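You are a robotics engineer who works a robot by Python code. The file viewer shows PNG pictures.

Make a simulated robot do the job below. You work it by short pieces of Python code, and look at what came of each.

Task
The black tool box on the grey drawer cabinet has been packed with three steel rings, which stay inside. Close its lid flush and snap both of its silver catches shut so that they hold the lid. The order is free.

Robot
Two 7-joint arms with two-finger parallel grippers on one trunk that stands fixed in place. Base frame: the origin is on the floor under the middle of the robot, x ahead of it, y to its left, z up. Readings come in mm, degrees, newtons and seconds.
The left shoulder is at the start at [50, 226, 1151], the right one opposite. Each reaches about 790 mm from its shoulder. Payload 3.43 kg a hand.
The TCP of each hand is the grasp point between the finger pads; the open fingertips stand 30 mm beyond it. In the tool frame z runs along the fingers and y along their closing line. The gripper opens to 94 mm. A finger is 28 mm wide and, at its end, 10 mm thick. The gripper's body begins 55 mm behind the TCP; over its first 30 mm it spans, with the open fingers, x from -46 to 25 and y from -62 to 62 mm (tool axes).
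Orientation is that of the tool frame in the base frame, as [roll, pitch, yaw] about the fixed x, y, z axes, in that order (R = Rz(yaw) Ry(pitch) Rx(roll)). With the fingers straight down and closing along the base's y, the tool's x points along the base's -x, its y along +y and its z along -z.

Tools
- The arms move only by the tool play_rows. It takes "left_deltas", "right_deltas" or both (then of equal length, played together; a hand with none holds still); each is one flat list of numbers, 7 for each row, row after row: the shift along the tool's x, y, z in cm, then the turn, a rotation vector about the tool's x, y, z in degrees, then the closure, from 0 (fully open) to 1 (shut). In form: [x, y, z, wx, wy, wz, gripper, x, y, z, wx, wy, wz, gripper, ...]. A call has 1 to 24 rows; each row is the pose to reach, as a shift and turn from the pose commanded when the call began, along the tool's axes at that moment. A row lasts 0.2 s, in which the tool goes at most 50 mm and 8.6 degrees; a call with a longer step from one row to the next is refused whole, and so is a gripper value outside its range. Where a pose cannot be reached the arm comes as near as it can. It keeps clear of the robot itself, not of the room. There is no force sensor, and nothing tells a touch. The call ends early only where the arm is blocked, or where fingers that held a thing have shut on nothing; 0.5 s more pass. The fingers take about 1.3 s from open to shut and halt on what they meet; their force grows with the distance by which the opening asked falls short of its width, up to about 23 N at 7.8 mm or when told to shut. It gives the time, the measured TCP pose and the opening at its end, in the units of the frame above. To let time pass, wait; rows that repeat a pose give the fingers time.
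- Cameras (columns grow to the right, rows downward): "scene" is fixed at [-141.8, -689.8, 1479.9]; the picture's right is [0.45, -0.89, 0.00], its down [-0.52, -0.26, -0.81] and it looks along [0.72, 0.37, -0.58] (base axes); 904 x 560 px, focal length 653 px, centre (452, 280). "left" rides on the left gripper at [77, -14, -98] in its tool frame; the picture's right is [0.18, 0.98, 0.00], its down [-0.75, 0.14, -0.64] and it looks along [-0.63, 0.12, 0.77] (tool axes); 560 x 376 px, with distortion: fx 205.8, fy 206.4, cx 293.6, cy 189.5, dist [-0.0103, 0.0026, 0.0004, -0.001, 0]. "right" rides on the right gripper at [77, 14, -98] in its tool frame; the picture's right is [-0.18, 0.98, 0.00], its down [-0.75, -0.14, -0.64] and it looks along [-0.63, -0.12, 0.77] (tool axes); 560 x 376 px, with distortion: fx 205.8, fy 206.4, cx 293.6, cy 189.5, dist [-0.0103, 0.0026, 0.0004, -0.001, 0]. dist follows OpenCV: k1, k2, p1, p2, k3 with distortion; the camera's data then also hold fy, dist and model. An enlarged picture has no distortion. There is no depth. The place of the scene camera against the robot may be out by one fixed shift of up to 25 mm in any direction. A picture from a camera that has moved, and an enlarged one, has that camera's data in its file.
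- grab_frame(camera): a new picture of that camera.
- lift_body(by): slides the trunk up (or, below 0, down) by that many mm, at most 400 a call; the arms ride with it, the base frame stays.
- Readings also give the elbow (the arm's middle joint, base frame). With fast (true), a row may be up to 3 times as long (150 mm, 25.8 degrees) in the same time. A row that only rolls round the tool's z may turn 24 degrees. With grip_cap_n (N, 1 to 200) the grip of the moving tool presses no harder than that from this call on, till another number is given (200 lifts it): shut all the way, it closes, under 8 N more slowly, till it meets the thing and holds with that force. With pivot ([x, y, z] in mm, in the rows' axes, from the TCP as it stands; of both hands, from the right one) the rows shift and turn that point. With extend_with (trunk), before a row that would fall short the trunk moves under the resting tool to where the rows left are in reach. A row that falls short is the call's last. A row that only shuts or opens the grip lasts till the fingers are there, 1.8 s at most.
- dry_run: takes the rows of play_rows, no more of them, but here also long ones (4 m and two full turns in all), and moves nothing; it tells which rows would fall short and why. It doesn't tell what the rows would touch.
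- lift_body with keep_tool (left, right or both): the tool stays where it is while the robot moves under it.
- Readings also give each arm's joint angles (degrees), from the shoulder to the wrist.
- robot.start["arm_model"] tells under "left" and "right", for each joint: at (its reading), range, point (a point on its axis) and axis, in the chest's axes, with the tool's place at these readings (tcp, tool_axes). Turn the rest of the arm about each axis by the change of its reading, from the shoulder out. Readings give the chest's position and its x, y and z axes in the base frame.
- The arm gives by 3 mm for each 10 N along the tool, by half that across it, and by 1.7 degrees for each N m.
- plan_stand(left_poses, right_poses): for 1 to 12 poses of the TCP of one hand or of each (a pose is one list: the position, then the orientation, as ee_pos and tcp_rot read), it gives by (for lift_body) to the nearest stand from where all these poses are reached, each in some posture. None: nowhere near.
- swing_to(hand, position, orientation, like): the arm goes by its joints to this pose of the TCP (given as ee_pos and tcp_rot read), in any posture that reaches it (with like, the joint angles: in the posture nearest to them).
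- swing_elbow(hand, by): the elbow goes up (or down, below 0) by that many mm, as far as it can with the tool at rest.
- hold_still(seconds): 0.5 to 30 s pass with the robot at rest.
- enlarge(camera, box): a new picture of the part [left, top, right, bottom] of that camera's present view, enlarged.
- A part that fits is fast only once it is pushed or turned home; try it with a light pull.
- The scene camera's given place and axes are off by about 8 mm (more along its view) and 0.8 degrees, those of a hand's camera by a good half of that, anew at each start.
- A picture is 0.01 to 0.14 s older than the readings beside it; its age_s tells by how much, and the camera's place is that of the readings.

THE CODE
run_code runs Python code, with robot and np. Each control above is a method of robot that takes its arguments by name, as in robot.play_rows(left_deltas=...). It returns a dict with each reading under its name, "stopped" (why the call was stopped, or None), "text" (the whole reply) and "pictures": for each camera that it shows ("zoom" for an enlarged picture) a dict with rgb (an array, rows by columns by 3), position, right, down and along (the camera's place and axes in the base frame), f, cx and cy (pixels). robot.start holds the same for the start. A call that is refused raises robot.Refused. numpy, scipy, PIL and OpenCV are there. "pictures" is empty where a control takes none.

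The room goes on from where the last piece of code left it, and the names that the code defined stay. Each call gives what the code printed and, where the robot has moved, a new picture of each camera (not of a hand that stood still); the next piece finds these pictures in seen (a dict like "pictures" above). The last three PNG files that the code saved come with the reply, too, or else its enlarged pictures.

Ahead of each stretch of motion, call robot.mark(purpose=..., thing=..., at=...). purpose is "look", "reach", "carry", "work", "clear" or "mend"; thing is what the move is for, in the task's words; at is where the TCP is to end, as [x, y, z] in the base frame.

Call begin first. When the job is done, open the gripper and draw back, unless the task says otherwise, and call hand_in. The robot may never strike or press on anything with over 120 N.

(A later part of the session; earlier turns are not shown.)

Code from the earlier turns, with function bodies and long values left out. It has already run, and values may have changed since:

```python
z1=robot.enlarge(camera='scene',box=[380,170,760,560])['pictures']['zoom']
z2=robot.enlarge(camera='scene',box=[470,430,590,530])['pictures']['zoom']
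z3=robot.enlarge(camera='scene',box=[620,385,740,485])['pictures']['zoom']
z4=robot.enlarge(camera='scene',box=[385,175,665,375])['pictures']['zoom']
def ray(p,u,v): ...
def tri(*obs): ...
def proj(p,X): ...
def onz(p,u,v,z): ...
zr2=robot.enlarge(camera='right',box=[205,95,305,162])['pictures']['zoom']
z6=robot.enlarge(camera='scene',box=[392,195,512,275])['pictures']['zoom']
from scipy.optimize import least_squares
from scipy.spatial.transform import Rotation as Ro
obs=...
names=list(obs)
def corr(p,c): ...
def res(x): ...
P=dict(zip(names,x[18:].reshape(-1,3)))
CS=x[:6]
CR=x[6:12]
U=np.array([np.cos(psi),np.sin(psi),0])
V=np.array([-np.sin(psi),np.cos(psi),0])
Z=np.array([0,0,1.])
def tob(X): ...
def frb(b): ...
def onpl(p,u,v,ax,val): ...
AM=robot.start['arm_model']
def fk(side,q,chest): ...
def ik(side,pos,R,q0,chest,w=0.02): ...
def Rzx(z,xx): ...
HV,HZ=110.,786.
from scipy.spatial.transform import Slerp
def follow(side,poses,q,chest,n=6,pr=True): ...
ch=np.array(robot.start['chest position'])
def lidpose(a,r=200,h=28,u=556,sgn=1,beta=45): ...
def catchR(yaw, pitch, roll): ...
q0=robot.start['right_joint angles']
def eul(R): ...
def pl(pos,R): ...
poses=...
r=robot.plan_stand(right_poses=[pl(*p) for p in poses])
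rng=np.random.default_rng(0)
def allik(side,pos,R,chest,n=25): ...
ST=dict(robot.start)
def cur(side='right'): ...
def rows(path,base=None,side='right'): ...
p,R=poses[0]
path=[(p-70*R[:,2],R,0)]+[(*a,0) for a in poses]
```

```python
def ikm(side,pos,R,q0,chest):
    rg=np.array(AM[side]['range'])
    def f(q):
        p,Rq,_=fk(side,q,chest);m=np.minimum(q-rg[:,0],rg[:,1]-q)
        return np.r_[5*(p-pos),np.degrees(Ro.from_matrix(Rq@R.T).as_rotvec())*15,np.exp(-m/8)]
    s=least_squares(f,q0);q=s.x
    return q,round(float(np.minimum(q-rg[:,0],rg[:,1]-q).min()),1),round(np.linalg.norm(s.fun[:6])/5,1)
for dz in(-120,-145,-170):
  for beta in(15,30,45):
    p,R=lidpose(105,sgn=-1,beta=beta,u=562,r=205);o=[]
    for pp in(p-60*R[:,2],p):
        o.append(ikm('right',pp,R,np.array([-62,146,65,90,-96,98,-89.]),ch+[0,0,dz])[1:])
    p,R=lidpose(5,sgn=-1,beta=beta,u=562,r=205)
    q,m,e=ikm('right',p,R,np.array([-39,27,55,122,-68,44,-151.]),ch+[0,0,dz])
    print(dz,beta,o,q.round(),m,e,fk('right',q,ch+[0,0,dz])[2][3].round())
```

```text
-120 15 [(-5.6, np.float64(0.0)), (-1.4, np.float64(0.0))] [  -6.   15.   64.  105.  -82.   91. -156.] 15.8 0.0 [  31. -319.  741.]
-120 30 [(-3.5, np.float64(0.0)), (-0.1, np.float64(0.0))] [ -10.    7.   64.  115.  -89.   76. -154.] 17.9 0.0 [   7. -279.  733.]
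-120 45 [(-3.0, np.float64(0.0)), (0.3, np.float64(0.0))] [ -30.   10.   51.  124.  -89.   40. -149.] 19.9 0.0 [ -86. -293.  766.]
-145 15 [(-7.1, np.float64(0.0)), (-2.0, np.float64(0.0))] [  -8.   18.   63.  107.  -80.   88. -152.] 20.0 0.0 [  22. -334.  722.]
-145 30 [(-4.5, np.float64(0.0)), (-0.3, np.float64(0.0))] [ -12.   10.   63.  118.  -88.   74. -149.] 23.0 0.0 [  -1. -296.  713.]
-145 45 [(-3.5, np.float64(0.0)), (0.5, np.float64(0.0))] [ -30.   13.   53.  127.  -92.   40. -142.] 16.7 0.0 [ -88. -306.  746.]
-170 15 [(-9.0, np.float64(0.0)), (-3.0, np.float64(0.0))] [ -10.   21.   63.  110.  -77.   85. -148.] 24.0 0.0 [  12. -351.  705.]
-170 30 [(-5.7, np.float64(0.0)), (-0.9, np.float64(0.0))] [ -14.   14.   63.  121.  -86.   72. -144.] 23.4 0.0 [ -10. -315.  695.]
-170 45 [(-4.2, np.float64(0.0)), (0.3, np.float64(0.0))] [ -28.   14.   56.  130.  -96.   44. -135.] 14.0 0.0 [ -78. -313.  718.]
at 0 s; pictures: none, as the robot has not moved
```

```python
for dz in(0,-160):
    c=ch+[0,0,dz]
    p,R=lidpose(105,sgn=-1,beta=25,u=570,r=205)
    q1,m,e=ikm('right',p-70*R[:,2],R,np.array([128,30,-123,91,-92,95,-90.]),c);print(dz,q1.round(),m,e)
    for t in np.linspace(0,1,6):
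        pp,RR,J=fk('right',np.array(q0)*(1-t)+q1*t,c);print('   ',tob(pp).round(),tob(RR[:,2]).round(2),'wrist',tob(J[5]).round(),'elb',J[3].round())
    Rc=catchR(45,25,0)
    follow('right',[lidpose(a,sgn=-1,beta=25,u=570,r=205) for a in(105,80,55,30,5)]+[(frb([610,-190,745]),Rc),(frb([834,-165,745]),Rc),(frb([834,-128,805]),Rc)],q1,c)
```

```text
0 [ 118.   28. -122.   87.  -87.   92.  -87.] 23.5 0.0
    [ 400.  -85. 1195.] [ 0.  0. -1.] wrist [ 400.  -85. 1385.] elb [  21. -510. 1251.]
    [ 454.  -53. 1144.] [-0.21  0.22 -0.95] wrist [ 493.  -95. 1325.] elb [  57. -528. 1170.]
    [ 477.   26. 1088.] [-0.35  0.26 -0.9 ] wrist [ 543.  -23. 1260.] elb [ 132. -517. 1126.]
    [ 472.  117. 1043.] [-0.32  0.13 -0.94] wrist [ 534.   93. 1221.] elb [ 217. -479. 1133.]
    [ 478.  182. 1014.] [-0.06 -0.07 -1.  ] wrist [ 488.  195. 1204.] elb [ 280. -421. 1188.]
    [ 540.  207. 1038.] [ 0.42 -0.23 -0.88] wrist [ 460.  251. 1204.] elb [ 299. -350. 1271.]
   [570. 190. 977.] [ 112.   30. -126.   86.  -93.   85.  -87.] 0.0 elbow [ 304. -365. 1242.] turn 0
   [570. 102. 993.] [ 122.   64. -126.  115. -107.   71.  -79.] 0.0 elbow [ 183. -489. 1220.] turn 25
   [570.  15. 970.] [ 123.  102. -127.  127. -117.   51.  -92.] 0.0 elbow [  18. -525. 1115.] turn 25
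   [570. -54. 913.] [ 125.  129. -137.  118.  -83.   28. -143.] 0.0 elbow [ -89. -469. 1033.] turn 25
   [570. -92. 832.] [ 143.  147. -144.   99.  -58.   44. -172.] 36.5 elbow [ -86. -400.  941.] turn 25
   [ 610. -190.  745.] [ 142.  146. -147.   82.  -54.   32.  -91.] 1.3 elbow [ -89. -402.  945.] turn 96
   [ 834. -165.  745.] [ 170.  139. -147.   63.  -82.   34.  -72.] 95.7 elbow [  28. -431.  927.] turn 0
   [ 834. -128.  805.] [ 170.  137. -147.   70.  -88.   36.  -61.] 85.2 elbow [  29. -439.  935.] turn 10
-160 [ 137.   20. -129.   72.  -71.   99. -104.] 15.9 0.0
    [ 400.  -85. 1035.] [ 0.  0. -1.] wrist [ 400.  -85. 1225.] elb [  21. -510. 1091.]
    [452. -53. 998.] [-0.27  0.27 -0.93] wrist [ 503. -104. 1174.] elb [  63. -528. 1005.]
    [475.  34. 964.] [-0.44  0.29 -0.85] wrist [ 559.  -22. 1125.] elb [ 150. -511.  971.]
    [468. 134. 948.] [-0.41  0.14 -0.9 ] wrist [ 547.  108. 1119.] elb [ 238. -464. 1006.]
    [479. 198. 954.] [-0.1  -0.06 -0.99] wrist [ 497.  210. 1143.] elb [ 281. -394. 1093.]
    [ 540.  207. 1038.] [ 0.42 -0.23 -0.88] wrist [ 460.  251. 1204.] elb [ 258. -312. 1194.]
   [570. 190. 977.] [ 133.   25. -132.   78.  -75.   92. -101.] 0.0 elbow [ 265. -338. 1173.] turn 0
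   [570. 102. 993.] [ 149.   55. -133.  105.  -83.   80.  -92.] 0.0 elbow [ 157. -465. 1143.] turn 25
   [570.  15. 970.] [ 160.   95. -130.  123.  -96.   79.  -97.] 0.0 elbow [  58. -528.  973.] turn 25
   [570. -54. 913.] [ 157.  133. -121.  126.  -94.   72. -119.] 0.0 elbow [ -16. -457.  804.] turn 25
   [570. -92. 832.] [ 140.  147. -127.  115.  -57.   46. -160.] 0.0 elbow [-100. -404.  794.] turn 25
   [ 610. -190.  745.] [ 101.  130. -125.  108.  -29.   16.  -84.] 0.0 elbow [-127. -467.  942.] turn 100
   [ 834. -165.  745.] [  92.   77. -143.   45.   42.   40. -113.] 0.1 elbow [ 132. -518.  976.] turn 0
   [ 834. -128.  805.] [ 116.   82. -147.   58.   12.   28.  -94.] 0.0 elbow [ 103. -524.  997.] turn 0
at 0 s; pictures: none, as the robot has not moved
```

```python
def lidp(a,lag=0,r=200,h=28,u=570,beta=30):
    return lidpose(a,r,h,u,-1,beta)[0],lidpose(a-lag,r,h,u,-1,beta)[1]
for dz in(0,-80,-120,-150):
  for lag in(10,15,20):
    p,R=lidp(105,lag);o=[]
    for pp in(p+80*Z-20*V,p+45*Z,p):
        q,m,e=ikm('right',pp,R,np.array([-62,146,65,90,-96,98,-89.]),ch+[0,0,dz]);o.append(m)
    print(dz,lag,o,q.round())
```

```text
0 10 [7.1, 3.1, 1.2] [-63. 146.  49.  96. -99.  74. -76.]
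0 15 [9.3, 5.2, 3.2] [ -62.  144.   48.   99. -101.   70.  -73.]
0 20 [11.5, 7.3, 5.2] [ -60.  142.   46.  101. -103.   65.  -69.]
-80 10 [7.5, 4.6, 4.1] [-59. 143.  59.  94. -96.  85. -84.]
-80 15 [9.8, 6.9, 6.3] [-57. 141.  57.  97. -96.  80. -81.]
-80 20 [12.1, 9.1, 8.4] [-55. 139.  55. 100. -97.  75. -78.]
-120 10 [6.4, 4.3, 4.6] [-58. 142.  64.  92. -95.  91. -88.]
-120 15 [8.9, 6.6, 6.8] [-56. 140.  62.  95. -95.  86. -85.]
-120 20 [11.3, 8.9, 9.1] [-54. 138.  60.  98. -95.  81. -82.]
-150 10 [5.0, 3.5, 4.5] [-57. 142.  67.  90. -94.  95. -90.]
-150 15 [7.5, 5.9, 6.8] [-55. 140.  66.  93. -94.  90. -88.]
-150 20 [10.0, 8.3, 9.1] [-53. 138.  64.  96. -94.  85. -85.]
at 0 s; pictures: none, as the robot has not moved
```

```python
pL,RL=cur('left')
q,m,e=ikm('left',pL,RL,np.array(robot.start['left_joint angles']),ch+[0,0,-150]);print(q.round(),m,e)
def upd(r,pr=True):
    ST.update({k:v for k,v in r.items() if k not in('pictures',)})
    if pr:
        p,R=cur();print('stopped',r['stopped'],'t',r.get('t'),'TCP(box)',tob(p).round(1),'w',ST['right_gripper_width'],'q',ST['right_joint angles'],'chest',ST['chest position'])
    return r
if m>2:
    robot.mark(purpose='reach',thing='lid of the black tool box',at=[222.6,-344.2,1046])
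    r=upd(robot.lift_body(by=-150,keep_tool='left'));print(r['text'])
    p,R=lidp(105,15);Rc=catchR(45,25,0)
    path=[(p+80*Z-10*V,R,0),(p,R,0)]+[(*lidp(a,15*max(0,(a-30)/75)),0) for a in(90,75,60,45,30,15,5)]+[(frb([610,-190,745]),Rc,1),(frb([834,-165,745]),Rc,1),(frb([834,-128,805]),Rc,1)]
    print(robot.dry_run(right_deltas=rows(path))['text'])
```

```text
[ 143.  -22. -142.    9.   -9.  128. -144.] -13.2 1.5
at 0 s; pictures: none, as the robot has not moved
```

```python
for lag in(15,18):
    p,R=lidp(105,lag)
    path=[(p+80*Z-10*V,R,0),(p,R,0)]+[(*lidp(a,lag*max(0,(a-45)/60)),0) for a in(95,85,75,60,45,30,15,5)]
    pe,Re=lidp(4)
    path+=[(pe-60*Re[:,2],Re,0)]
    print(robot.dry_run(right_deltas=rows(path))['text'])
    for cfg in((45,25,0),(60,25,-90),(50,30,-45),(60,30,0)):
        Rc=catchR(*cfg)
        print(cfg,robot.dry_run(right_deltas=rows(path+[(frb([610,-190,745]),Rc,1),(frb([612,-130,805]),Rc,1)]))['text'])
```

```text
right hand would fall short: row 10, 11 (row 10: joint 7 at its end (1 is at the shoulder); short by 17.0 mm and 5.0 degrees; another posture of the arm reaches the last pose; with extend_with the robot looks for a place from which the rows are in reach)
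(45, 25, 0) right hand would fall short: row 10, 11, 12 (row 10: joint 7 at its end (1 is at the shoulder); short by 17.0 mm and 5.0 degrees; another posture of the arm reaches the last pose; with extend_with the robot looks for a place from which the rows are in reach)
(60, 25, -90) right hand would fall short: row 10, 11, 12 (row 10: joint 7 at its end (1 is at the shoulder); short by 17.0 mm and 5.0 degrees; another posture of the arm reaches the last pose; with extend_with the robot looks for a place from which the rows are in reach)
(50, 30, -45) right hand would fall short: row 10, 11 (row 10: joint 7 at its end (1 is at the shoulder); short by 17.0 mm and 5.0 degrees; another posture of the arm reaches the last pose; with extend_with the robot looks for a place from which the rows are in reach)
(60, 30, 0) right hand would fall short: row 10, 11 (row 10: joint 7 at its end (1 is at the shoulder); short by 17.0 mm and 5.0 degrees; another posture of the arm reaches the last pose; with extend_with the robot looks for a place from which the rows are in reach)
right hand would fall short: row 10, 11 (row 10: joint 7 at its end (1 is at the shoulder); short by 17.0 mm and 5.0 degrees; another posture of the arm reaches the last pose; with extend_with the robot looks for a place from which the rows are in reach)
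(45, 25, 0) right hand would fall short: row 10, 11, 12 (row 10: joint 7 at its end (1 is at the shoulder); short by 17.0 mm and 5.0 degrees; another posture of the arm reaches the last pose; with extend_with the robot looks for a place from which the rows are in reach)
(60, 25, -90) right hand would fall short: row 10, 11, 12 (row 10: joint 7 at its end (1 is at the shoulder); short by 17.0 mm and 5.0 degrees; another posture of the arm reaches the last pose; with extend_with the robot looks for a place from which the rows are in reach)
(50, 30, -45) right hand would fall short: row 10, 11 (row 10: joint 7 at its end (1 is at the shoulder); short by 17.0 mm and 5.0 degrees; another posture of the arm reaches the last pose; with extend_with the robot looks for a place from which the rows are in reach)
(60, 30, 0) right hand would fall short: row 10, 11 (row 10: joint 7 at its end (1 is at the shoulder); short by 17.0 mm and 5.0 degrees; another posture of the arm reaches the last pose; with extend_with the robot looks for a place from which the rows are in reach)
at 0 s; pictures: scene
```

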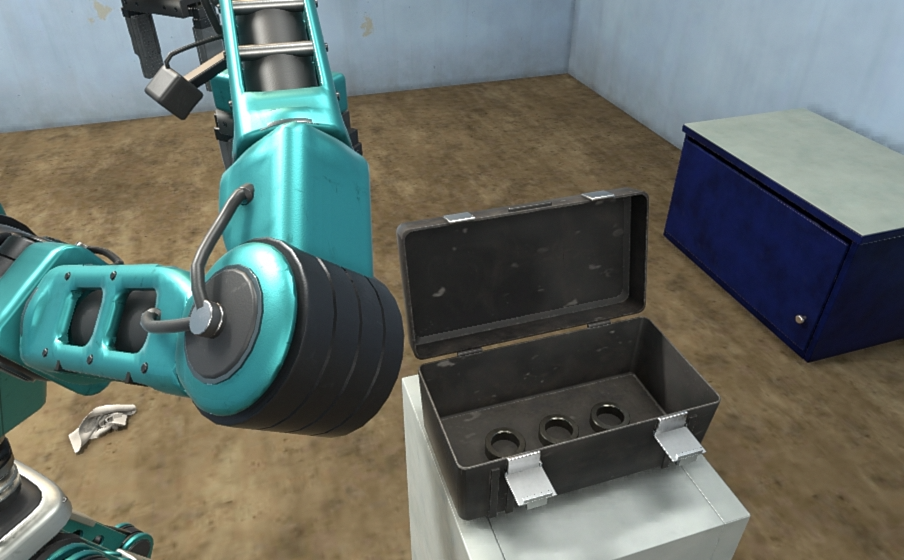

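```python
for beta in(35,40,45,55):
    lag=17
    p,R=lidp(105,lag,beta=beta)
    path=[(p+80*Z-10*V,R,0),(p,R,0)]+[(*lidp(a,lag*max(0,(a-45)/60),beta=beta),0) for a in(95,85,75,60,45,37,30,22,15,10,5)]
    pe,Re=lidp(4,beta=beta)
    path+=[(pe-60*Re[:,2],Re,0)]
    print(beta,robot.dry_run(right_deltas=rows(path))['text'][:140])
    for cfg in((45,25,0),(60,25,-90),(50,30,-45)):
        Rc=catchR(*cfg)
        print('   ',cfg,robot.dry_run(right_deltas=rows(path+[(frb([610,-190,745]),Rc,1),(frb([612,-130,805]),Rc,1)]))['text'][:140])
```

```text
35 every row is in reach
    (45, 25, 0) right hand would fall short: row 15 (row 15: joint 1, 5 at its end (1 is at the shoulder); short by 116.0 mm and 257.0 degrees; another post
    (60, 25, -90) every row is in reach
    (50, 30, -45) every row is in reach
40 every row is in reach
    (45, 25, 0) right hand would fall short: row 15 (row 15: joint 1, 5 at its end (1 is at the shoulder); short by 117.0 mm and 254.0 degrees; another post
    (60, 25, -90) every row is in reach
    (50, 30, -45) every row is in reach
45 every row is in reach
    (45, 25, 0) right hand would fall short: row 15 (row 15: joint 1, 5 at its end (1 is at the shoulder); short by 118.0 mm and 250.0 degrees; another post
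    (60, 25, -90) every row is in reach
    (50, 30, -45) every row is in reach
55 right hand would fall short: row 2, 6, 7, 8, 9, 10, 11, 12, 13, 14 (row 2: joint 1, 2 at its end (1 is at the shoulder); short by 7.0 mm and
    (45, 25, 0) right hand would fall short: row 2, 6, 7, 8, 9, 10, 11, 12, 13, 14, 15, 16 (row 2: joint 1, 2 at its end (1 is at the shoulder); short by 7.
    (60, 25, -90) right hand would fall short: row 2, 6, 7, 8, 9, 10, 11, 12, 13, 14, 15, 16 (row 2: joint 1, 2 at its end (1 is at the shoulder); short by 7.
    (50, 30, -45) right hand would fall short: row 2, 6, 7, 8, 9, 10, 11, 12, 13, 14, 15, 16 (row 2: joint 1, 2 at its end (1 is at the shoulder); short by 7.
at 0 s; pictures: scene
```

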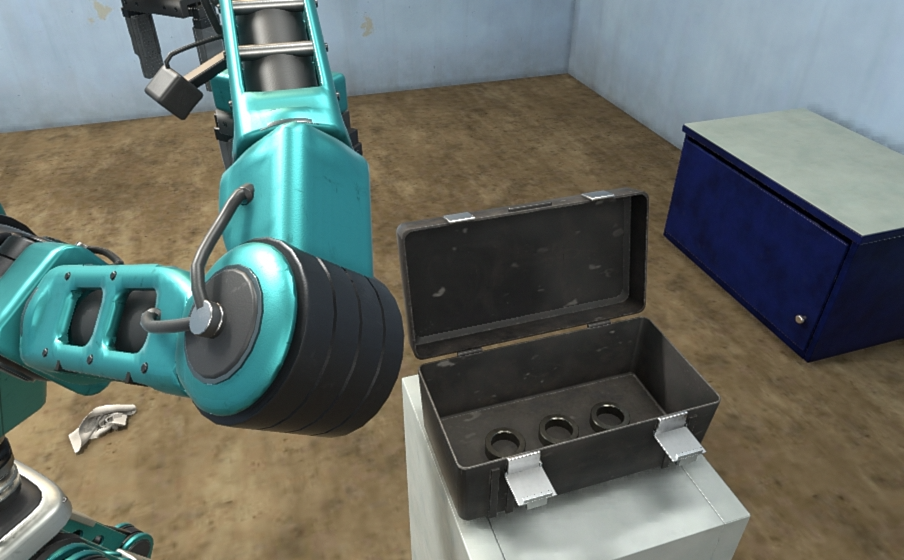

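```python
def resample(way,step=40,ang=7,ease=True,start=None,g0=None):
    p0,R0=start or cur();W=[(p0,R0,way[0][2] if g0 is None else g0)]+list(way)
    L=[0]
    for a,b in zip(W,W[1:]):
        L.append(L[-1]+max(np.linalg.norm(b[0]-a[0])/step,np.degrees(Ro.from_matrix(b[1]@a[1].T).magnitude())/ang,1e-3))
    L=np.array(L);n=int(np.ceil(L[-1]+(1 if ease else 0)))
    w=np.ones(n)
    if ease and n>2: w[0]=w[-1]=0.5
    ts=np.minimum(np.cumsum(w)/w.sum()*L[-1],L[-1])
    sl=Slerp(L,Ro.from_matrix([a[1] for a in W]));PP=np.array([a[0] for a in W]);G=[a[2] for a in W]
    return [(np.array([np.interp(t,L,PP[:,k]) for k in range(3)]),sl(t).as_matrix(),float(np.interp(t,L,G))) for t in ts]
BETA=38;LAG=17
pg,Rg=lidp(105,LAG,beta=BETA,u=567)
pre=pg+78*Z-4*V
path=resample([(pre,Rg,0)]);print(len(path),tob(pg),tob(pre))
d=robot.dry_run(right_deltas=rows(path))['text'];print(d)
if d.startswith('every'):
    robot.mark(purpose='reach',thing='lid of the black tool box',at=list(map(float,pg)))
    r=upd(robot.play_rows(right_deltas=rows(path)))
```

```text
10 [567.         188.80973216 971.93823199] [ 567.          184.80973216 1049.93823199]
every row is in reach
stopped None t 2.5 TCP(box) [ 566.3  188.6 1050.8] w 94.3 q [-51.2, 144.5, 47.3, 103.4, -101.5, 74.7, -70.6] chest [0.3, 0.8, 1149.7]
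at 2 s; pictures: scene, right
```

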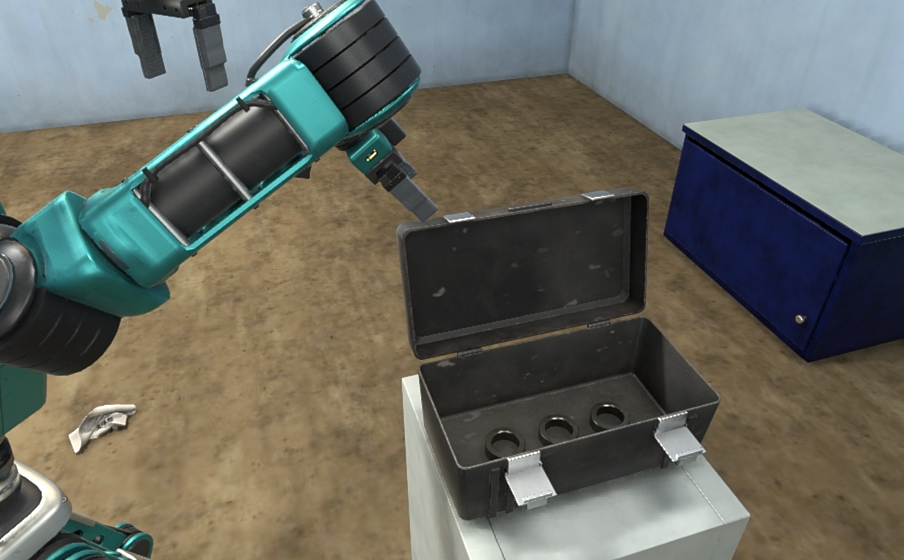

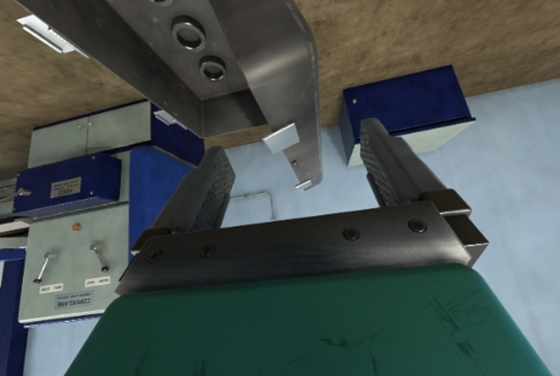

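```python
from PIL import ImageDraw
ya=robot.enlarge(camera='right',box=[225,105,360,200])['pictures']['zoom']
yb=robot.enlarge(camera='right',box=[0,0,230,150])['pictures']['zoom']
yc=robot.enlarge(camera='scene',box=[350,140,490,240])['pictures']['zoom']
pose_pre=cur()
for z,ns,fn in((ya,['k1a','k1b','k1c','k1d','k2a','k2b','k2c','k2d'],'a.png'),(yb,['r2','r3','f1ol','f1or','f1il','f1ir'],'b.png')):
    print({n:proj(z,P[n]).round().tolist() for n in ns})
```

```text
{'k1a': [144.0, 157.0], 'k1b': [272.0, 94.0], 'k1c': [295.0, 166.0], 'k1d': [186.0, 216.0], 'k2a': [285.0, 342.0], 'k2b': [344.0, 315.0], 'k2c': [349.0, 332.0], 'k2d': [295.0, 357.0]}
{'r2': [453.0, 106.0], 'r3': [513.0, 189.0], 'f1ol': [27.0, 61.0], 'f1or': [149.0, 142.0], 'f1il': [100.0, 39.0], 'f1ir': [210.0, 124.0]}
at 2 s; pictures: 057_zoom.png, 058_zoom.png, 059_zoom.png
```

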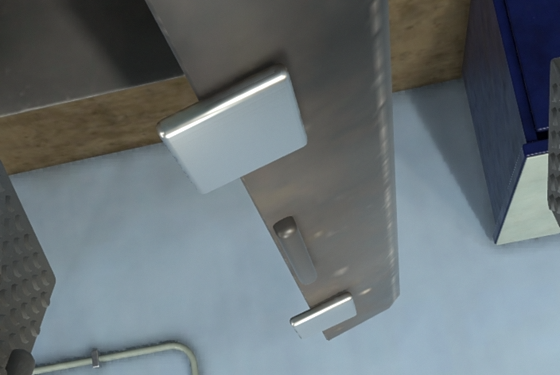

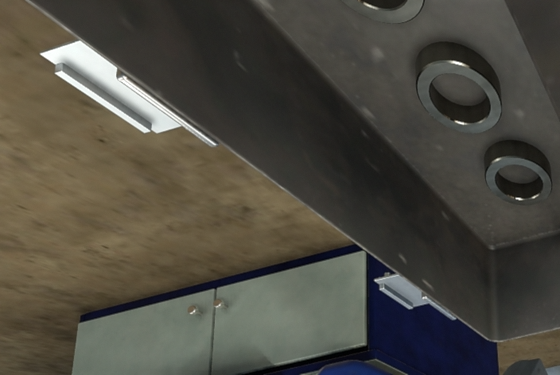

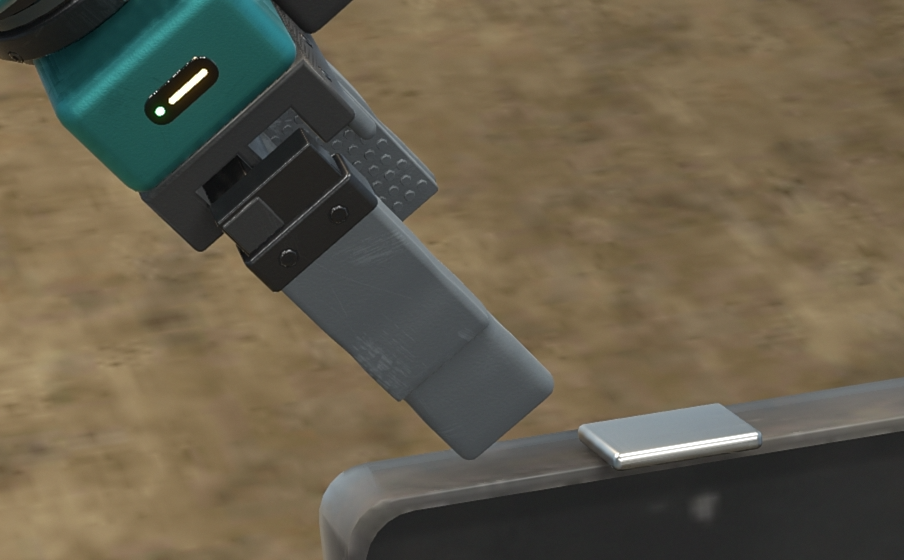

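```python
def corrc(p,c):
    A=np.stack([p['right'],p['down'],p['along']],1)
    return corr(p,np.r_[A@c[:3],A@c[3:]])
for n,z,u,v in[('k1a',ya,159,135),('k1b',ya,288,71),('k1c',ya,307,144),('k1d',ya,202,194),('k2a',ya,292,324),('k2b',ya,352,296),('k2c',ya,356,314),('k2d',ya,301,339),
               ('r2',yb,459,96),('r3',yb,518,179),('f1ol',yb,40,54),('f1or',yb,158,133)]:
    obs[n].append(('r',z,u,v))
obs['f2ol']=[('s',z3,414,428),('r',yb,374,280)]
obs['f2or']=[('s',z3,598,373),('r',yb,415,308)]
obs['bp1l']=[('s',z2,328,160),('r',yb,118,77)]
obs['bp1r']=[('s',z2,509,117),('r',yb,215,146)]
del obs['h1b']
fixed=[('s',yc,pose_pre[0]+pose_pre[1]@[0,-55,30],514,427,8)]
def BA():
    global P,CS,CR,CL,names
    names=list(obs)
    def res(x):
        C={'s':x[:6],'r':x[6:12],'l':x[12:18]};Q=dict(zip(names,x[18:].reshape(-1,3)));r=[]
        for n in names:
            for c,p,u,v in obs[n]:
                sg=max(1.0,p['f']/1200) if c=='s' else max(1.0,p['f']/450)
                r+=list((proj(corrc(p,C[c]),Q[n])-[u,v])/sg)
        for c,p,X,u,v,sg in fixed: r+=list((proj(corrc(p,C[c]),X)-[u,v])/sg)
        r+=list(C['s'][:3]/14)+list(C['s'][3:]/0.6)
        for c in'rl': r+=list(C[c][:3]/3.5)+list(C[c][3:]/0.35)
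        for a,b in[('r1','r2'),('r2','r3'),('k1a','k2a'),('k1c','k2c'),('f1ol','f1or'),('h1a','h2a'),('f2ol','f2or')]: r.append((Q[a][2]-Q[b][2])/1)
        r.append(Q['cfloor'][2]/10);r+=list((Q['cfloor'][:2]-Q['cbl'][:2])/4)
        return np.array(r)
    x0=np.r_[np.zeros(18),np.concatenate([P[n] if n in P else tri(*[o[1:] for o in obs[n]])[0] for n in names])]
    sol=least_squares(res,x0,loss='soft_l1');x=sol.x
    print(sol.cost,np.abs(sol.fun).max(),x[:18].reshape(3,6).round(2))
    P=dict(zip(names,x[18:].reshape(-1,3)));CS,CR,CL=x[:18].reshape(3,6)
    for n in names: print(n,tob(P[n]).round(1))
BA()
yd=robot.enlarge(camera='scene',box=[110,0,250,100])['pictures']['zoom']
print([proj(corrc(yd,CS),pL+RL@[0,y,30]).round() for y in(47,-55)], proj(corrc(yc,CS),fixed[0][2]))
```

```text
14.804563584082974 2.1879250288832623 [[-10.2   15.3   -2.89  -0.31   0.02  -0.29]
 [  1.79   2.59  -0.53  -0.67   0.03   0.13]
 [ -3.11   2.51   7.66  -0.03   0.25  -0.47]]
r1 [659.1   9.8 680.3]
r2 [748.3  10.1 680.7]
r3 [838.6  10.2 680.7]
f1ol [ 612.2 -145.9  754.7]
f1or [ 664.2 -145.8  754.2]
f1il [ 612.3 -100.2  754.6]
f1ir [663.9 -99.9 754.6]
k1a [617.6 161.2 994.1]
k1b [617.4 193.2 985.3]
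k1c [656.2 193.  986.1]
k1d [656.  161.4 994.4]
k2a [841.7 162.  993.9]
k2b [842.4 193.3 985.4]
k2c [880.6 192.9 986. ]
k2d [879.7 161.5 994.2]
h1a [617.2 115.1 782.4]
h2a [840.2 114.9 782.1]
cbl [550.5 221.6 652.8]
cfloor [549.  224.7  -0.6]
f2ol [ 836.9 -146.   754.1]
f2or [ 890.  -144.9  754.2]
bp1l [614.8 -95.8 784.5]
bp1r [660.5 -96.2 783.3]
[array([337., 428.]), array([679., 500.])] [520.0353592 422.3887478]
at 2 s; pictures: 060_zoom.png
```

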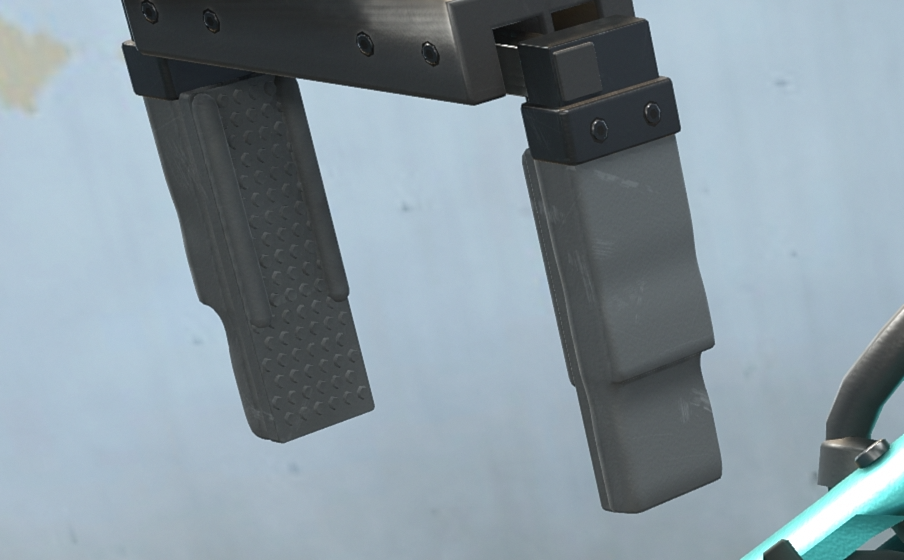

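```python
fixed=[('s',yc,pose_pre[0]+pose_pre[1]@[0,-56,29.5],514,427,5),('s',yd,pL+RL@[0,47,30],328,424,5),('s',yd,pL+RL@[0,-56,29.5],680,494,5)]
BA()
c1,c2,c3,c4,c6=[corrc(z,CS) for z in(z1,z2,z3,z4,z6)]
for zr_ in(781,784):
  print('rim',zr_,[onpl(c2,*q,2,zr_) for q in[(130,207),(880,8),(2,72)]],[onpl(c3,*q,2,zr_) for q in[(640,101),(625,2)]],[onpl(c4,*q,2,zr_) for q in[(190,527),(760,399)]])
  print('  rimR',[onpl(corrc(zr2,CR),*q,2,zr_) for q in[(270,145),(146,362),(330,140)]],onpl(corrc(yb,CR),300,203,2,zr_))
print('lid far rim',[onpl(c4,*q,0,948) for q in[(798,75),(789,360)]])
print('lid front edge',[onpl(corrc(ya,CR),*q,2,zz) for q,zz in[((150,10),988),((245,185),988),((380,10),974),((391,150),974)]],onpl(c6,260,220,2,988),onpl(c6,260,173,2,972))
```

```text
15.577236011222965 2.434370251141766 [[-11.7   14.5   -0.99  -0.36   0.15  -0.32]
 [  1.59   2.6    0.3   -0.72   0.01   0.13]
 [ -4.04   2.33   8.52  -0.05   0.2   -0.47]]
r1 [659.7   9.7 681. ]
r2 [748.7   9.9 681.4]
r3 [838.9  10.  681.3]
f1ol [ 612.7 -145.6  755.4]
f1or [ 664.6 -145.6  755. ]
f1il [ 612.7 -100.1  755.4]
f1ir [664.2 -99.9 755.4]
k1a [618.1 160.8 994.2]
k1b [617.9 192.8 985.4]
k1c [656.6 192.5 986.2]
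k1d [656.4 161.1 994.5]
k2a [841.8 161.5 994.1]
k2b [842.5 192.8 985.6]
k2c [880.8 192.4 986.2]
k2d [879.7 161.  994.4]
h1a [617.9 114.9 782.8]
h2a [840.7 114.6 782.5]
cbl [551.6 221.2 653.1]
cfloor [550.4 224.3   0.2]
f2ol [ 837.  -145.9  754.9]
f2or [ 890.  -145.   754.9]
bp1l [615.2 -95.6 785.2]
bp1r [660.9 -96.1 783.9]
rim 781 [array([568.9, -90.9, 781. ]), array([762.1, -90.8, 781. ]), array([553. , -44.6, 781. ])] [array([933.7, -90.8, 781. ]), array([951.7, -59.7, 781. ])] [array([573.7, 110.2, 781. ]), array([927.7, 113. , 781. ])]
  rimR [array([569.9, -93.6, 781. ]), array([711.5, -93.9, 781. ]), array([552.3, -72. , 781. ])] [714.4 -95.1 781. ]
rim 784 [array([568.1, -93.1, 784. ]), array([760.4, -93. , 784. ]), array([552.2, -47. , 784. ])] [array([931.2, -93. , 784. ]), array([949.1, -62. , 784. ])] [array([572.8, 107.1, 784. ]), array([925.3, 109.9, 784. ])]
  rimR [array([568.6, -93.8, 784. ]), array([709.3, -94.1, 784. ]), array([551.1, -72.4, 784. ])] [711.7 -92.1 784. ]
lid far rim [array([948. , 167.1, 967.7]), array([948. , 120.3, 800.1])]
lid front edge [array([580.9, 171.1, 988. ]), array([671.9, 171.5, 988. ]), array([620. , 216.4, 974. ]), array([700.8, 217.4, 974. ])] [583.8 169.1 988. ] [596.1 212.8 972. ]
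at 2 s; pictures: none, as the robot has not moved
```

```python
HV,HZ=114.,784.
def gw(w): return 1-w/94.
pg,Rg=lidp(105,LAG,beta=BETA,u=573,h=28)
path=resample([(pg,Rg,gw(76))],step=25,g0=0)+[(pg,Rg,gw(48))]
d=robot.dry_run(right_deltas=rows(path))['text'];print(d,tob(pg))
if d.startswith('every'):
    robot.mark(purpose='reach',thing='lid of the black tool box',at=list(map(float,pg)))
    r=upd(robot.play_rows(right_deltas=rows(path),grip_cap_n=6))
    ye=robot.enlarge(camera='scene',box=[350,160,530,290])['pictures']['zoom']
```

```text
every row is in reach [573.         192.80973216 969.93823199]
stopped None t 5.7 TCP(box) [574.  191.6 970.4] w 58.0 q [-60.4, 146.2, 43.4, 102.5, -110.6, 68.3, -62.7] chest [0.5, 0.2, 1152.3]
at 6 s; pictures: scene, right, 063_zoom.png
```

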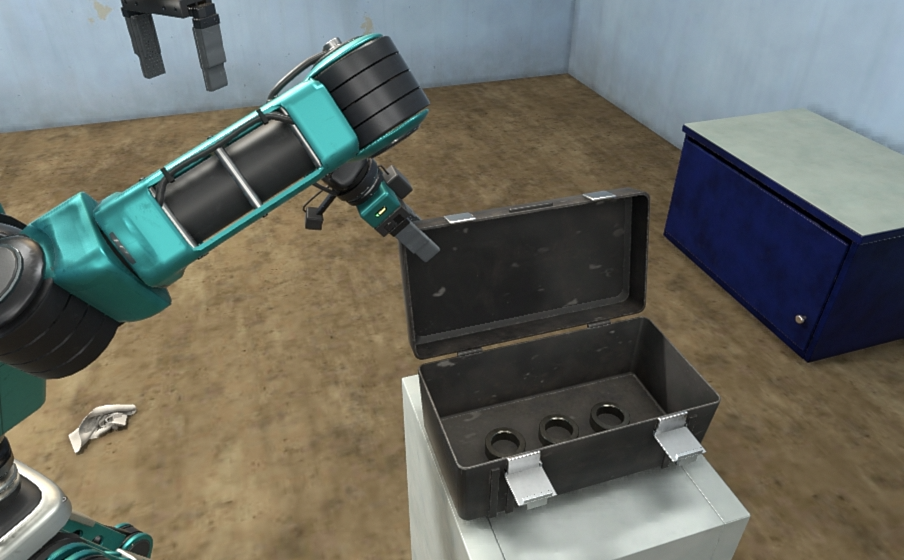

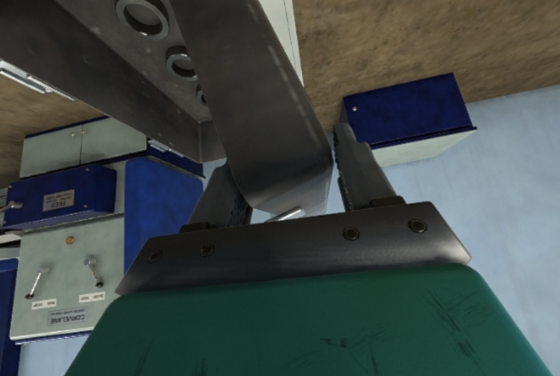

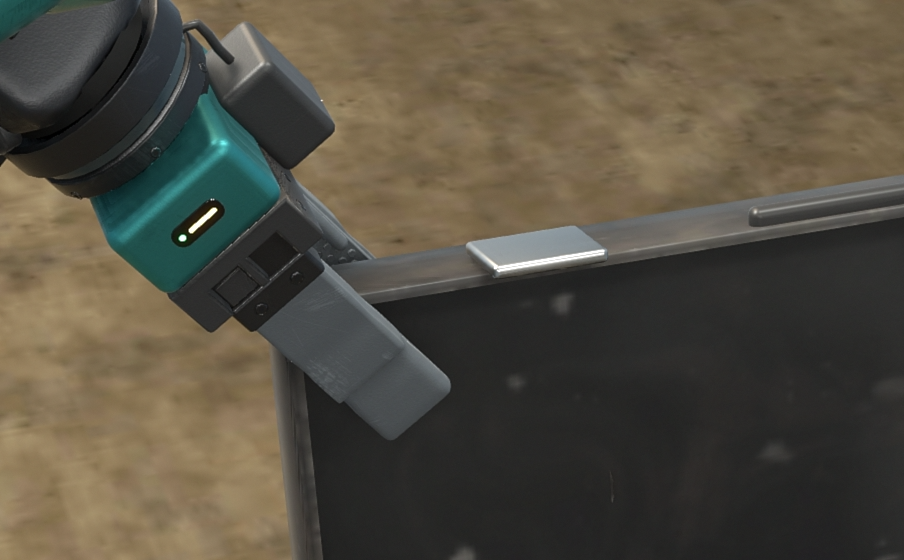

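```python
def arc(a): return lidp(a,LAG*np.clip((a-45)/60,0,1),beta=BETA,u=573.5,h=27.5)
angs=[103,98,92,85,78,71,64,57,50,43,36,29,23,20]
path=[(*arc(a),gw(48)) for a in angs]
d=robot.dry_run(right_deltas=rows(path+[(*arc(a),gw(48)) for a in(15,10,5)]))['text'];print(d)
if d.startswith('every'):
    robot.mark(purpose='work',thing='lid of the black tool box',at=list(map(float,arc(6)[0])))
    r=upd(robot.play_rows(right_deltas=rows(path)))
    yf=robot.enlarge(camera='right',box=[150,40,450,240])['pictures']['zoom']
    yg=robot.enlarge(camera='scene',box=[330,250,760,560])['pictures']['zoom']
```

```text
every row is in reach
stopped None t 8.8 TCP(box) [572.8 -67.2 875.3] w 59.7 q [-60.5, 53.3, 29.2, 115.2, -126.0, -7.5, -99.8] chest [0.9, -0.5, 1150.5]
at 9 s; pictures: scene, right, 067_zoom.png, 068_zoom.png
```

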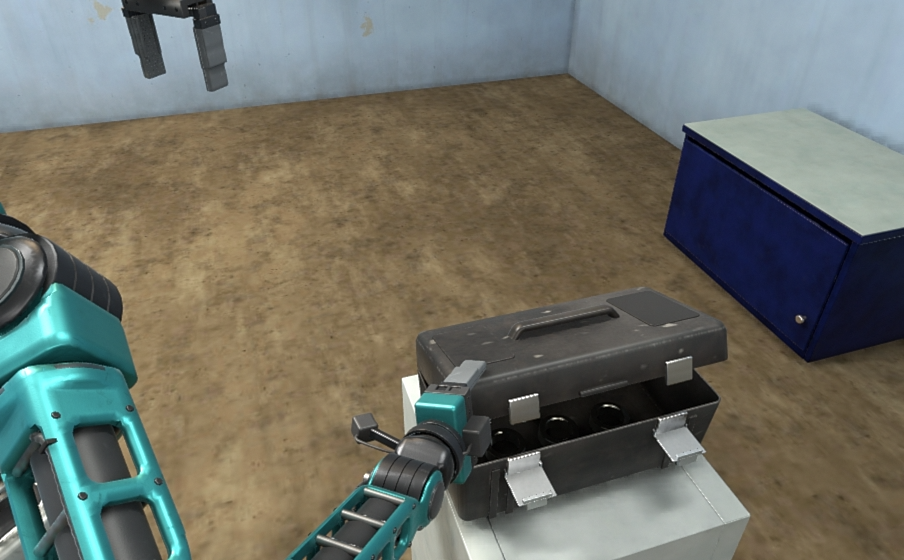

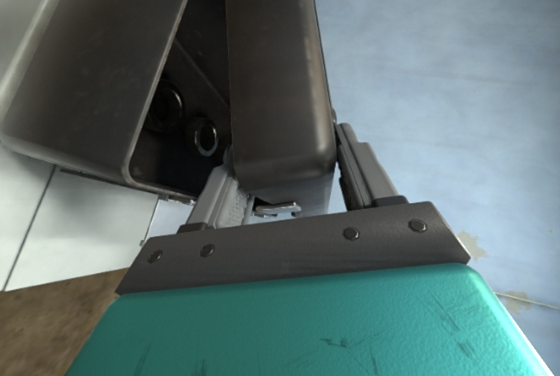

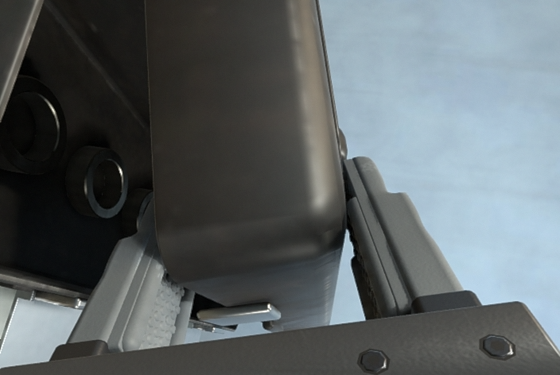

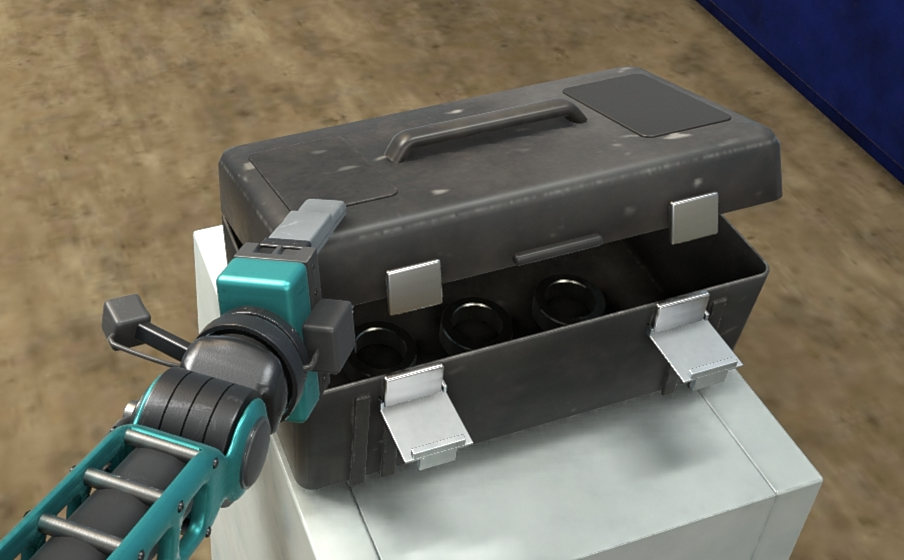

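```python
p7,R7=arc(7.5)
pathA=[(*arc(a),gw(48)) for a in(17.5,13.5,10,7.5)]
R4=arc(4)[1];hz=np.sin(np.radians(BETA))*U+np.cos(np.radians(BETA))*V
g=gw(67)
pathB=[(p7+2*Z,R7,g),(p7+3.5*Z-2*hz,R7,g),(p7+2*Z-12*hz,arc(6.5)[1],g),(p7-1*Z-24*hz,arc(5.5)[1],g),(p7-5.5*Z-33*hz,R4,g),(p7-6*Z-42*hz,R4,g),(p7-6*Z-55*hz,R4,g),(p7-6*Z-68*hz,R4,g)]
for p,R,_ in pathB: print(tob(p).round(1),'lower pad tip',tob(p+R@[0,-33.5,30]).round(1))
d=robot.dry_run(right_deltas=rows(pathA+pathB))['text'];print(d)
if d.startswith('every'):
    r=upd(robot.play_rows(right_deltas=rows(pathA)))
    yh=robot.enlarge(camera='right',box=[150,40,450,240])['pictures']['zoom']
```

```text
[573.5 -80.7 839.4] lower pad tip [592.  -61.6 803.1]
[572.3 -82.3 840.9] lower pad tip [590.7 -63.2 804.6]
[566.1 -90.2 839.4] lower pad tip [584.6 -70.5 803.4]
[558.7 -99.6 836.4] lower pad tip [577.2 -79.3 800.8]
[ 553.2 -106.7  831.9] lower pad tip [571.7 -85.5 796.8]
[ 547.6 -113.8  831.4] lower pad tip [566.1 -92.6 796.3]
[ 539.6 -124.   831.4] lower pad tip [ 558.1 -102.8  796.3]
[ 531.6 -134.3  831.4] lower pad tip [ 550.1 -113.   796.3]
every row is in reach
stopped None t 9.8 TCP(box) [573.4 -82.  839.9] w 59.5 q [-55.4, 57.8, 13.9, 102.7, -128.3, -31.2, -91.4] chest [0.5, -0.8, 1150.5]
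at 10 s; pictures: scene, right, 072_zoom.png
```

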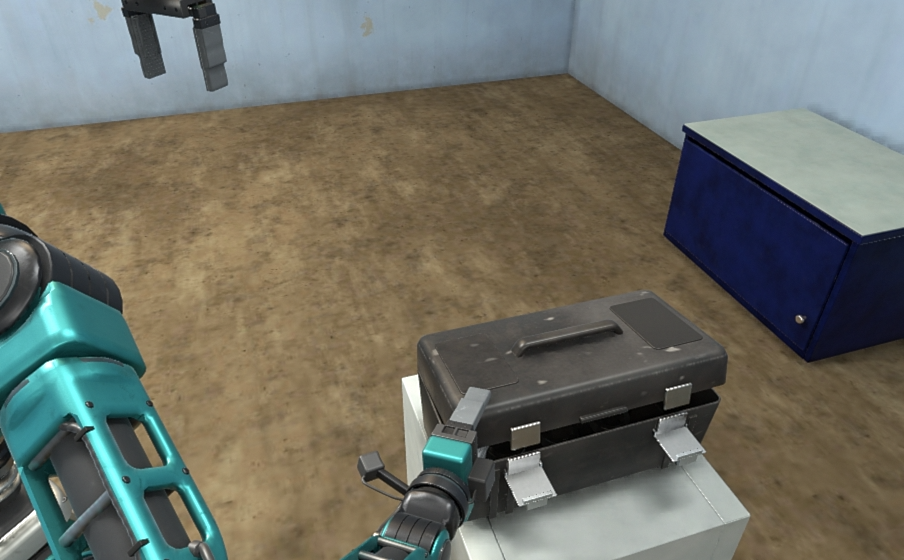

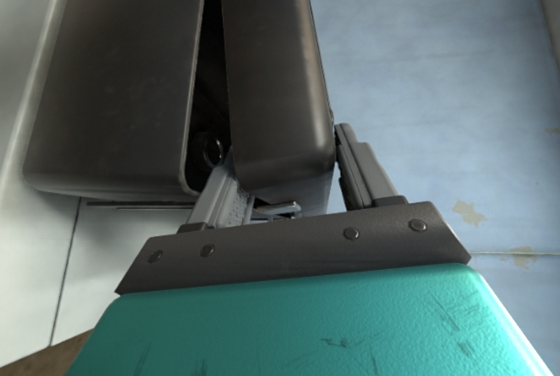

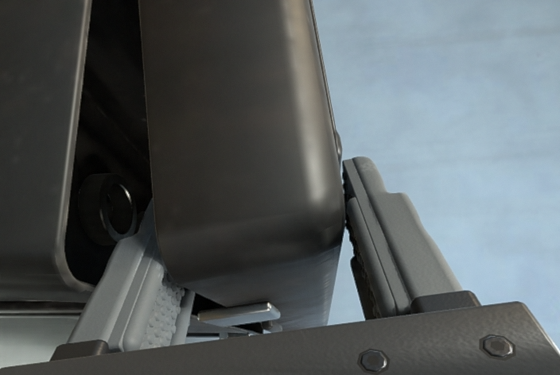

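```python
robot.mark(purpose='clear',thing='lid of the black tool box',at=list(map(float,pathB[-1][0])))
r=upd(robot.play_rows(right_deltas=rows(pathB),grip_cap_n=200))
yi=robot.enlarge(camera='right',box=[120,60,420,260])['pictures']['zoom']
yj=robot.enlarge(camera='scene',box=[470,420,590,520])['pictures']['zoom']
yk=robot.enlarge(camera='scene',box=[620,375,740,475])['pictures']['zoom']
```

```text
stopped None t 11.9 TCP(box) [ 529.5 -133.9  832.1] w 67.5 q [-66.4, 52.9, 17.3, 101.8, -136.1, -42.6, -84.4] chest [0.5, -0.3, 1150.3]
at 12 s; pictures: scene, right, 075_zoom.png, 076_zoom.png, 077_zoom.png
```

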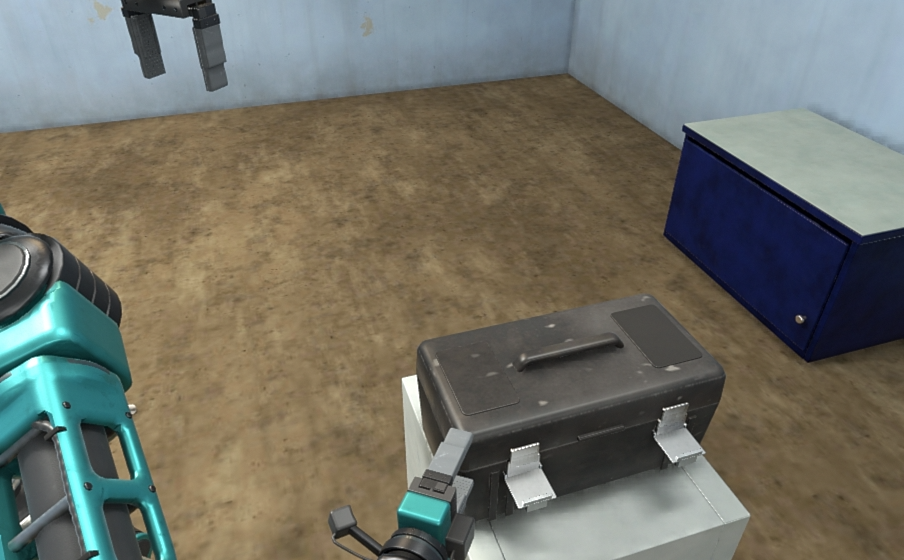

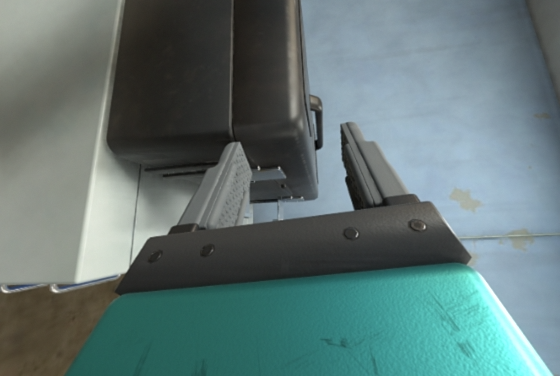

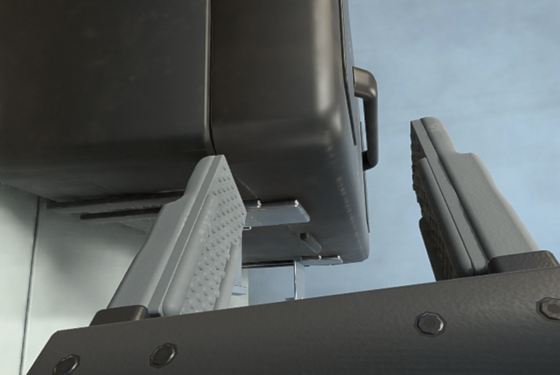

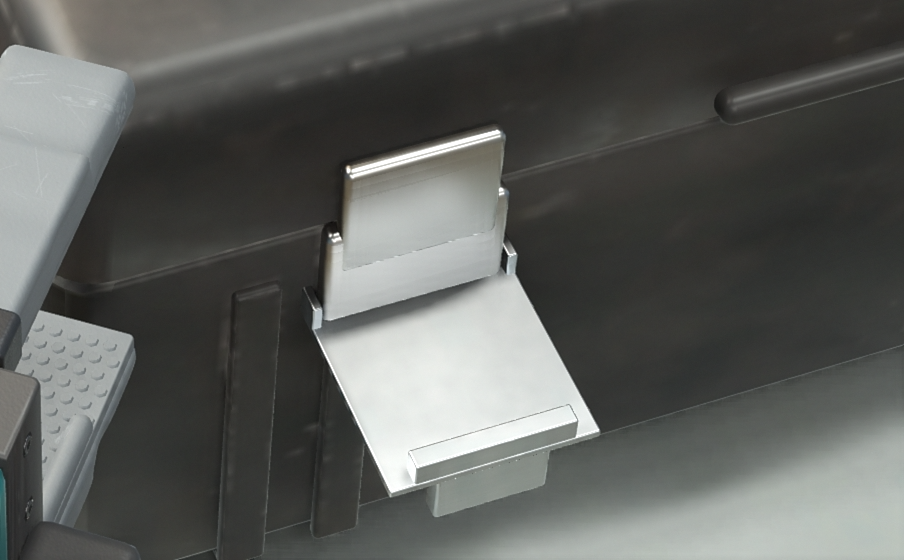

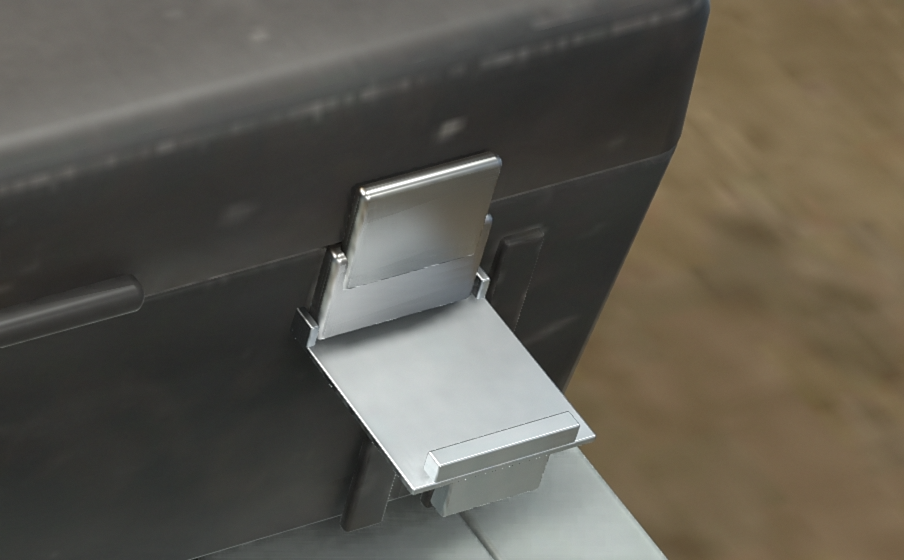

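```python
cj,ck,ci=corrc(yj,CS),corrc(yk,CS),corrc(yi,CR)
print('flap1',[onpl(cj,*q,2,755.2) for q in[(388,492),(599,432),(314,331),(515,274)]])
print('flap2',[onpl(ck,*q,2,755.0) for q in[(412,491),(596,435),(309,348),(484,299)]])
print('cheek',[onpl(cj,*q,0,611.5) for q in[(304,287),(314,307),(313,329),(304,311)]])
print('keeper',[onpl(cj,*q,0,618) for q in[(347,175),(343,269),(342,163)]])
print('hook',[onpl(cj,*q,0,618) for q in[(409,451),(415,468),(414,483),(406,467)]])
print('tab',[onpl(cj,*q,1,-145.6) for q in[(436,517),(545,484),(437,486)]],onpl(cj,428,495,0,624.5))
print('tab2',[onpl(ck,*q,1,-145.6) for q in[(443,516),(539,486),(447,486)]],onpl(ck,431,499,0,849))
print('keeper top',tri((cj,346,170),(ci,298,203)),tob(tri((cj,346,170),(ci,298,203))[0]),tob(tri((ck,363,190),(ci,339,259))[0]))
ym=robot.enlarge(camera='right',box=[225,150,325,228])['pictures']['zoom']
```

```text
flap1 [array([ 610.5, -148.8,  755.2]), array([ 662.4, -149. ,  755.2]), array([ 610.8, -103.5,  755.2]), array([ 662.3, -102.9,  755.2])]
flap2 [array([ 835.4, -147.5,  755. ]), array([ 887.9, -146.6,  755. ]), array([ 835.9, -101.5,  755. ]), array([ 887. , -101.2,  755. ])]
cheek [array([611.5, -94.6, 760.1]), array([ 611.5, -100.8,  760.5]), array([ 611.5, -101.3,  752.9]), array([611.5, -95.6, 752.5])]
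keeper [array([618. , -98.7, 802.6]), array([ 618., -101.,  772.]), array([618. , -95.6, 803.2])]
hook [array([ 618. , -142.5,  758.5]), array([ 618. , -146.2,  757.2]), array([ 618. , -146.5,  752. ]), array([ 618. , -141.9,  751.8])]
tab [array([ 625.2, -145.6,  734.8]), array([ 652.4, -145.6,  735.4]), array([ 624.4, -145.6,  746.9])] [ 624.5 -141.9  738.3]
tab2 [array([ 849.4, -145.6,  737.9]), array([ 876.6, -145.6,  738.8]), array([ 847.6, -145.6,  749.9])] [ 849.  -140.8  738.7]
keeper top (array([ 364.5, -507.4,  807.4]), [0.2, 0.2]) [ 616.52640252 -101.04555903  807.4       ] [ 841.10351622 -100.05560954  807.2       ]
at 12 s; pictures: 079_zoom.png
```

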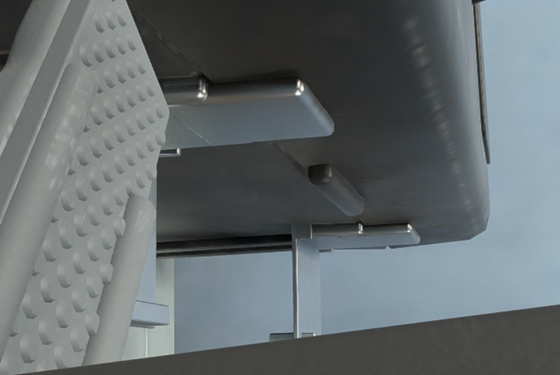

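```python
from scipy.interpolate import CubicSpline, PchipInterpolator
def tipTCP(R,u,vlead,zmid):
    # TCP for the shut fingertips' leading edge at (u, vlead), mid height zmid
    xv=R[:,0]@V;zv=R[:,2]@V;n=np.hypot(xv,zv)
    c=np.array([8.5*np.sign(xv)+4*xv/n,0,26+4*zv/n])
    return frb([u,vlead,zmid])-R@c
def curve(pts,R1,g0,g1,gfrac=0.6,n=30,start=None):
    p0,R0=start or cur();Pn=np.array([p0]+list(pts));s=np.r_[0,np.cumsum(np.linalg.norm(np.diff(Pn,axis=0),axis=1))];s/=s[-1]
    cs=CubicSpline(s,Pn,bc_type='natural');sl=Slerp([0,1],Ro.from_matrix([R0,R1]))
    return [(cs(t),sl(t).as_matrix(),g0+(g1-g0)*min(1,t/gfrac)) for t in np.linspace(0,1,n+1)[1:]]
R1=catchR(52,12,-90)
under1=tipTCP(R1,640,-138,719)
way=curve([frb([545,-158,797]),frb([566,-175,750]),frb([598,-176,724])," "][:3]+[under1],R1,gw(67),1,gfrac=0.45)
pathC=resample(way,step=30,g0=gw(67))
def flip(R,u,dv=0):
    return [(tipTCP(R,u,v+dv,z),R,1) for v,z in[(-138,726),(-138,740),(-138,755),(-138,770),(-138,783),(-137,792),(-133,797),(-128,800)]]
for p,R,g in pathC: print(tob(p).round(),round(g,2))
d=robot.dry_run(right_deltas=rows(pathC+flip(R1,640)+[(tipTCP(R1,640,-113,803),R1,1)]))['text'];print(d)
if d.startswith('every'):
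    robot.mark(purpose='reach',thing='near silver catch',at=list(map(float,under1)))
    r=upd(robot.play_rows(right_deltas=rows(pathC)))
    wa=robot.enlarge(camera='right',box=[200,70,400,205])['pictures']['zoom']
    wb=robot.enlarge(camera='scene',box=[470,435,590,555])['pictures']['zoom']
```

```text
[ 535. -142.  821.] 0.42
[ 545. -157.  798.] 0.69
[ 554. -169.  773.] 0.95
[ 568. -175.  747.] 1.0
[ 589. -177.  728.] 1.0
[ 617. -171.  723.] 1.0
[ 631. -167.  725.] 1.0
every row is in reach
stopped None t 13.7 TCP(box) [ 633.5 -168.2  725.6] w 0.0 q [-23.9, 61.3, -22.6, 59.5, -141.3, -50.9, -63.8] chest [0.4, -0.3, 1150.1]
at 14 s; pictures: scene, right, 082_zoom.png, 083_zoom.png
```

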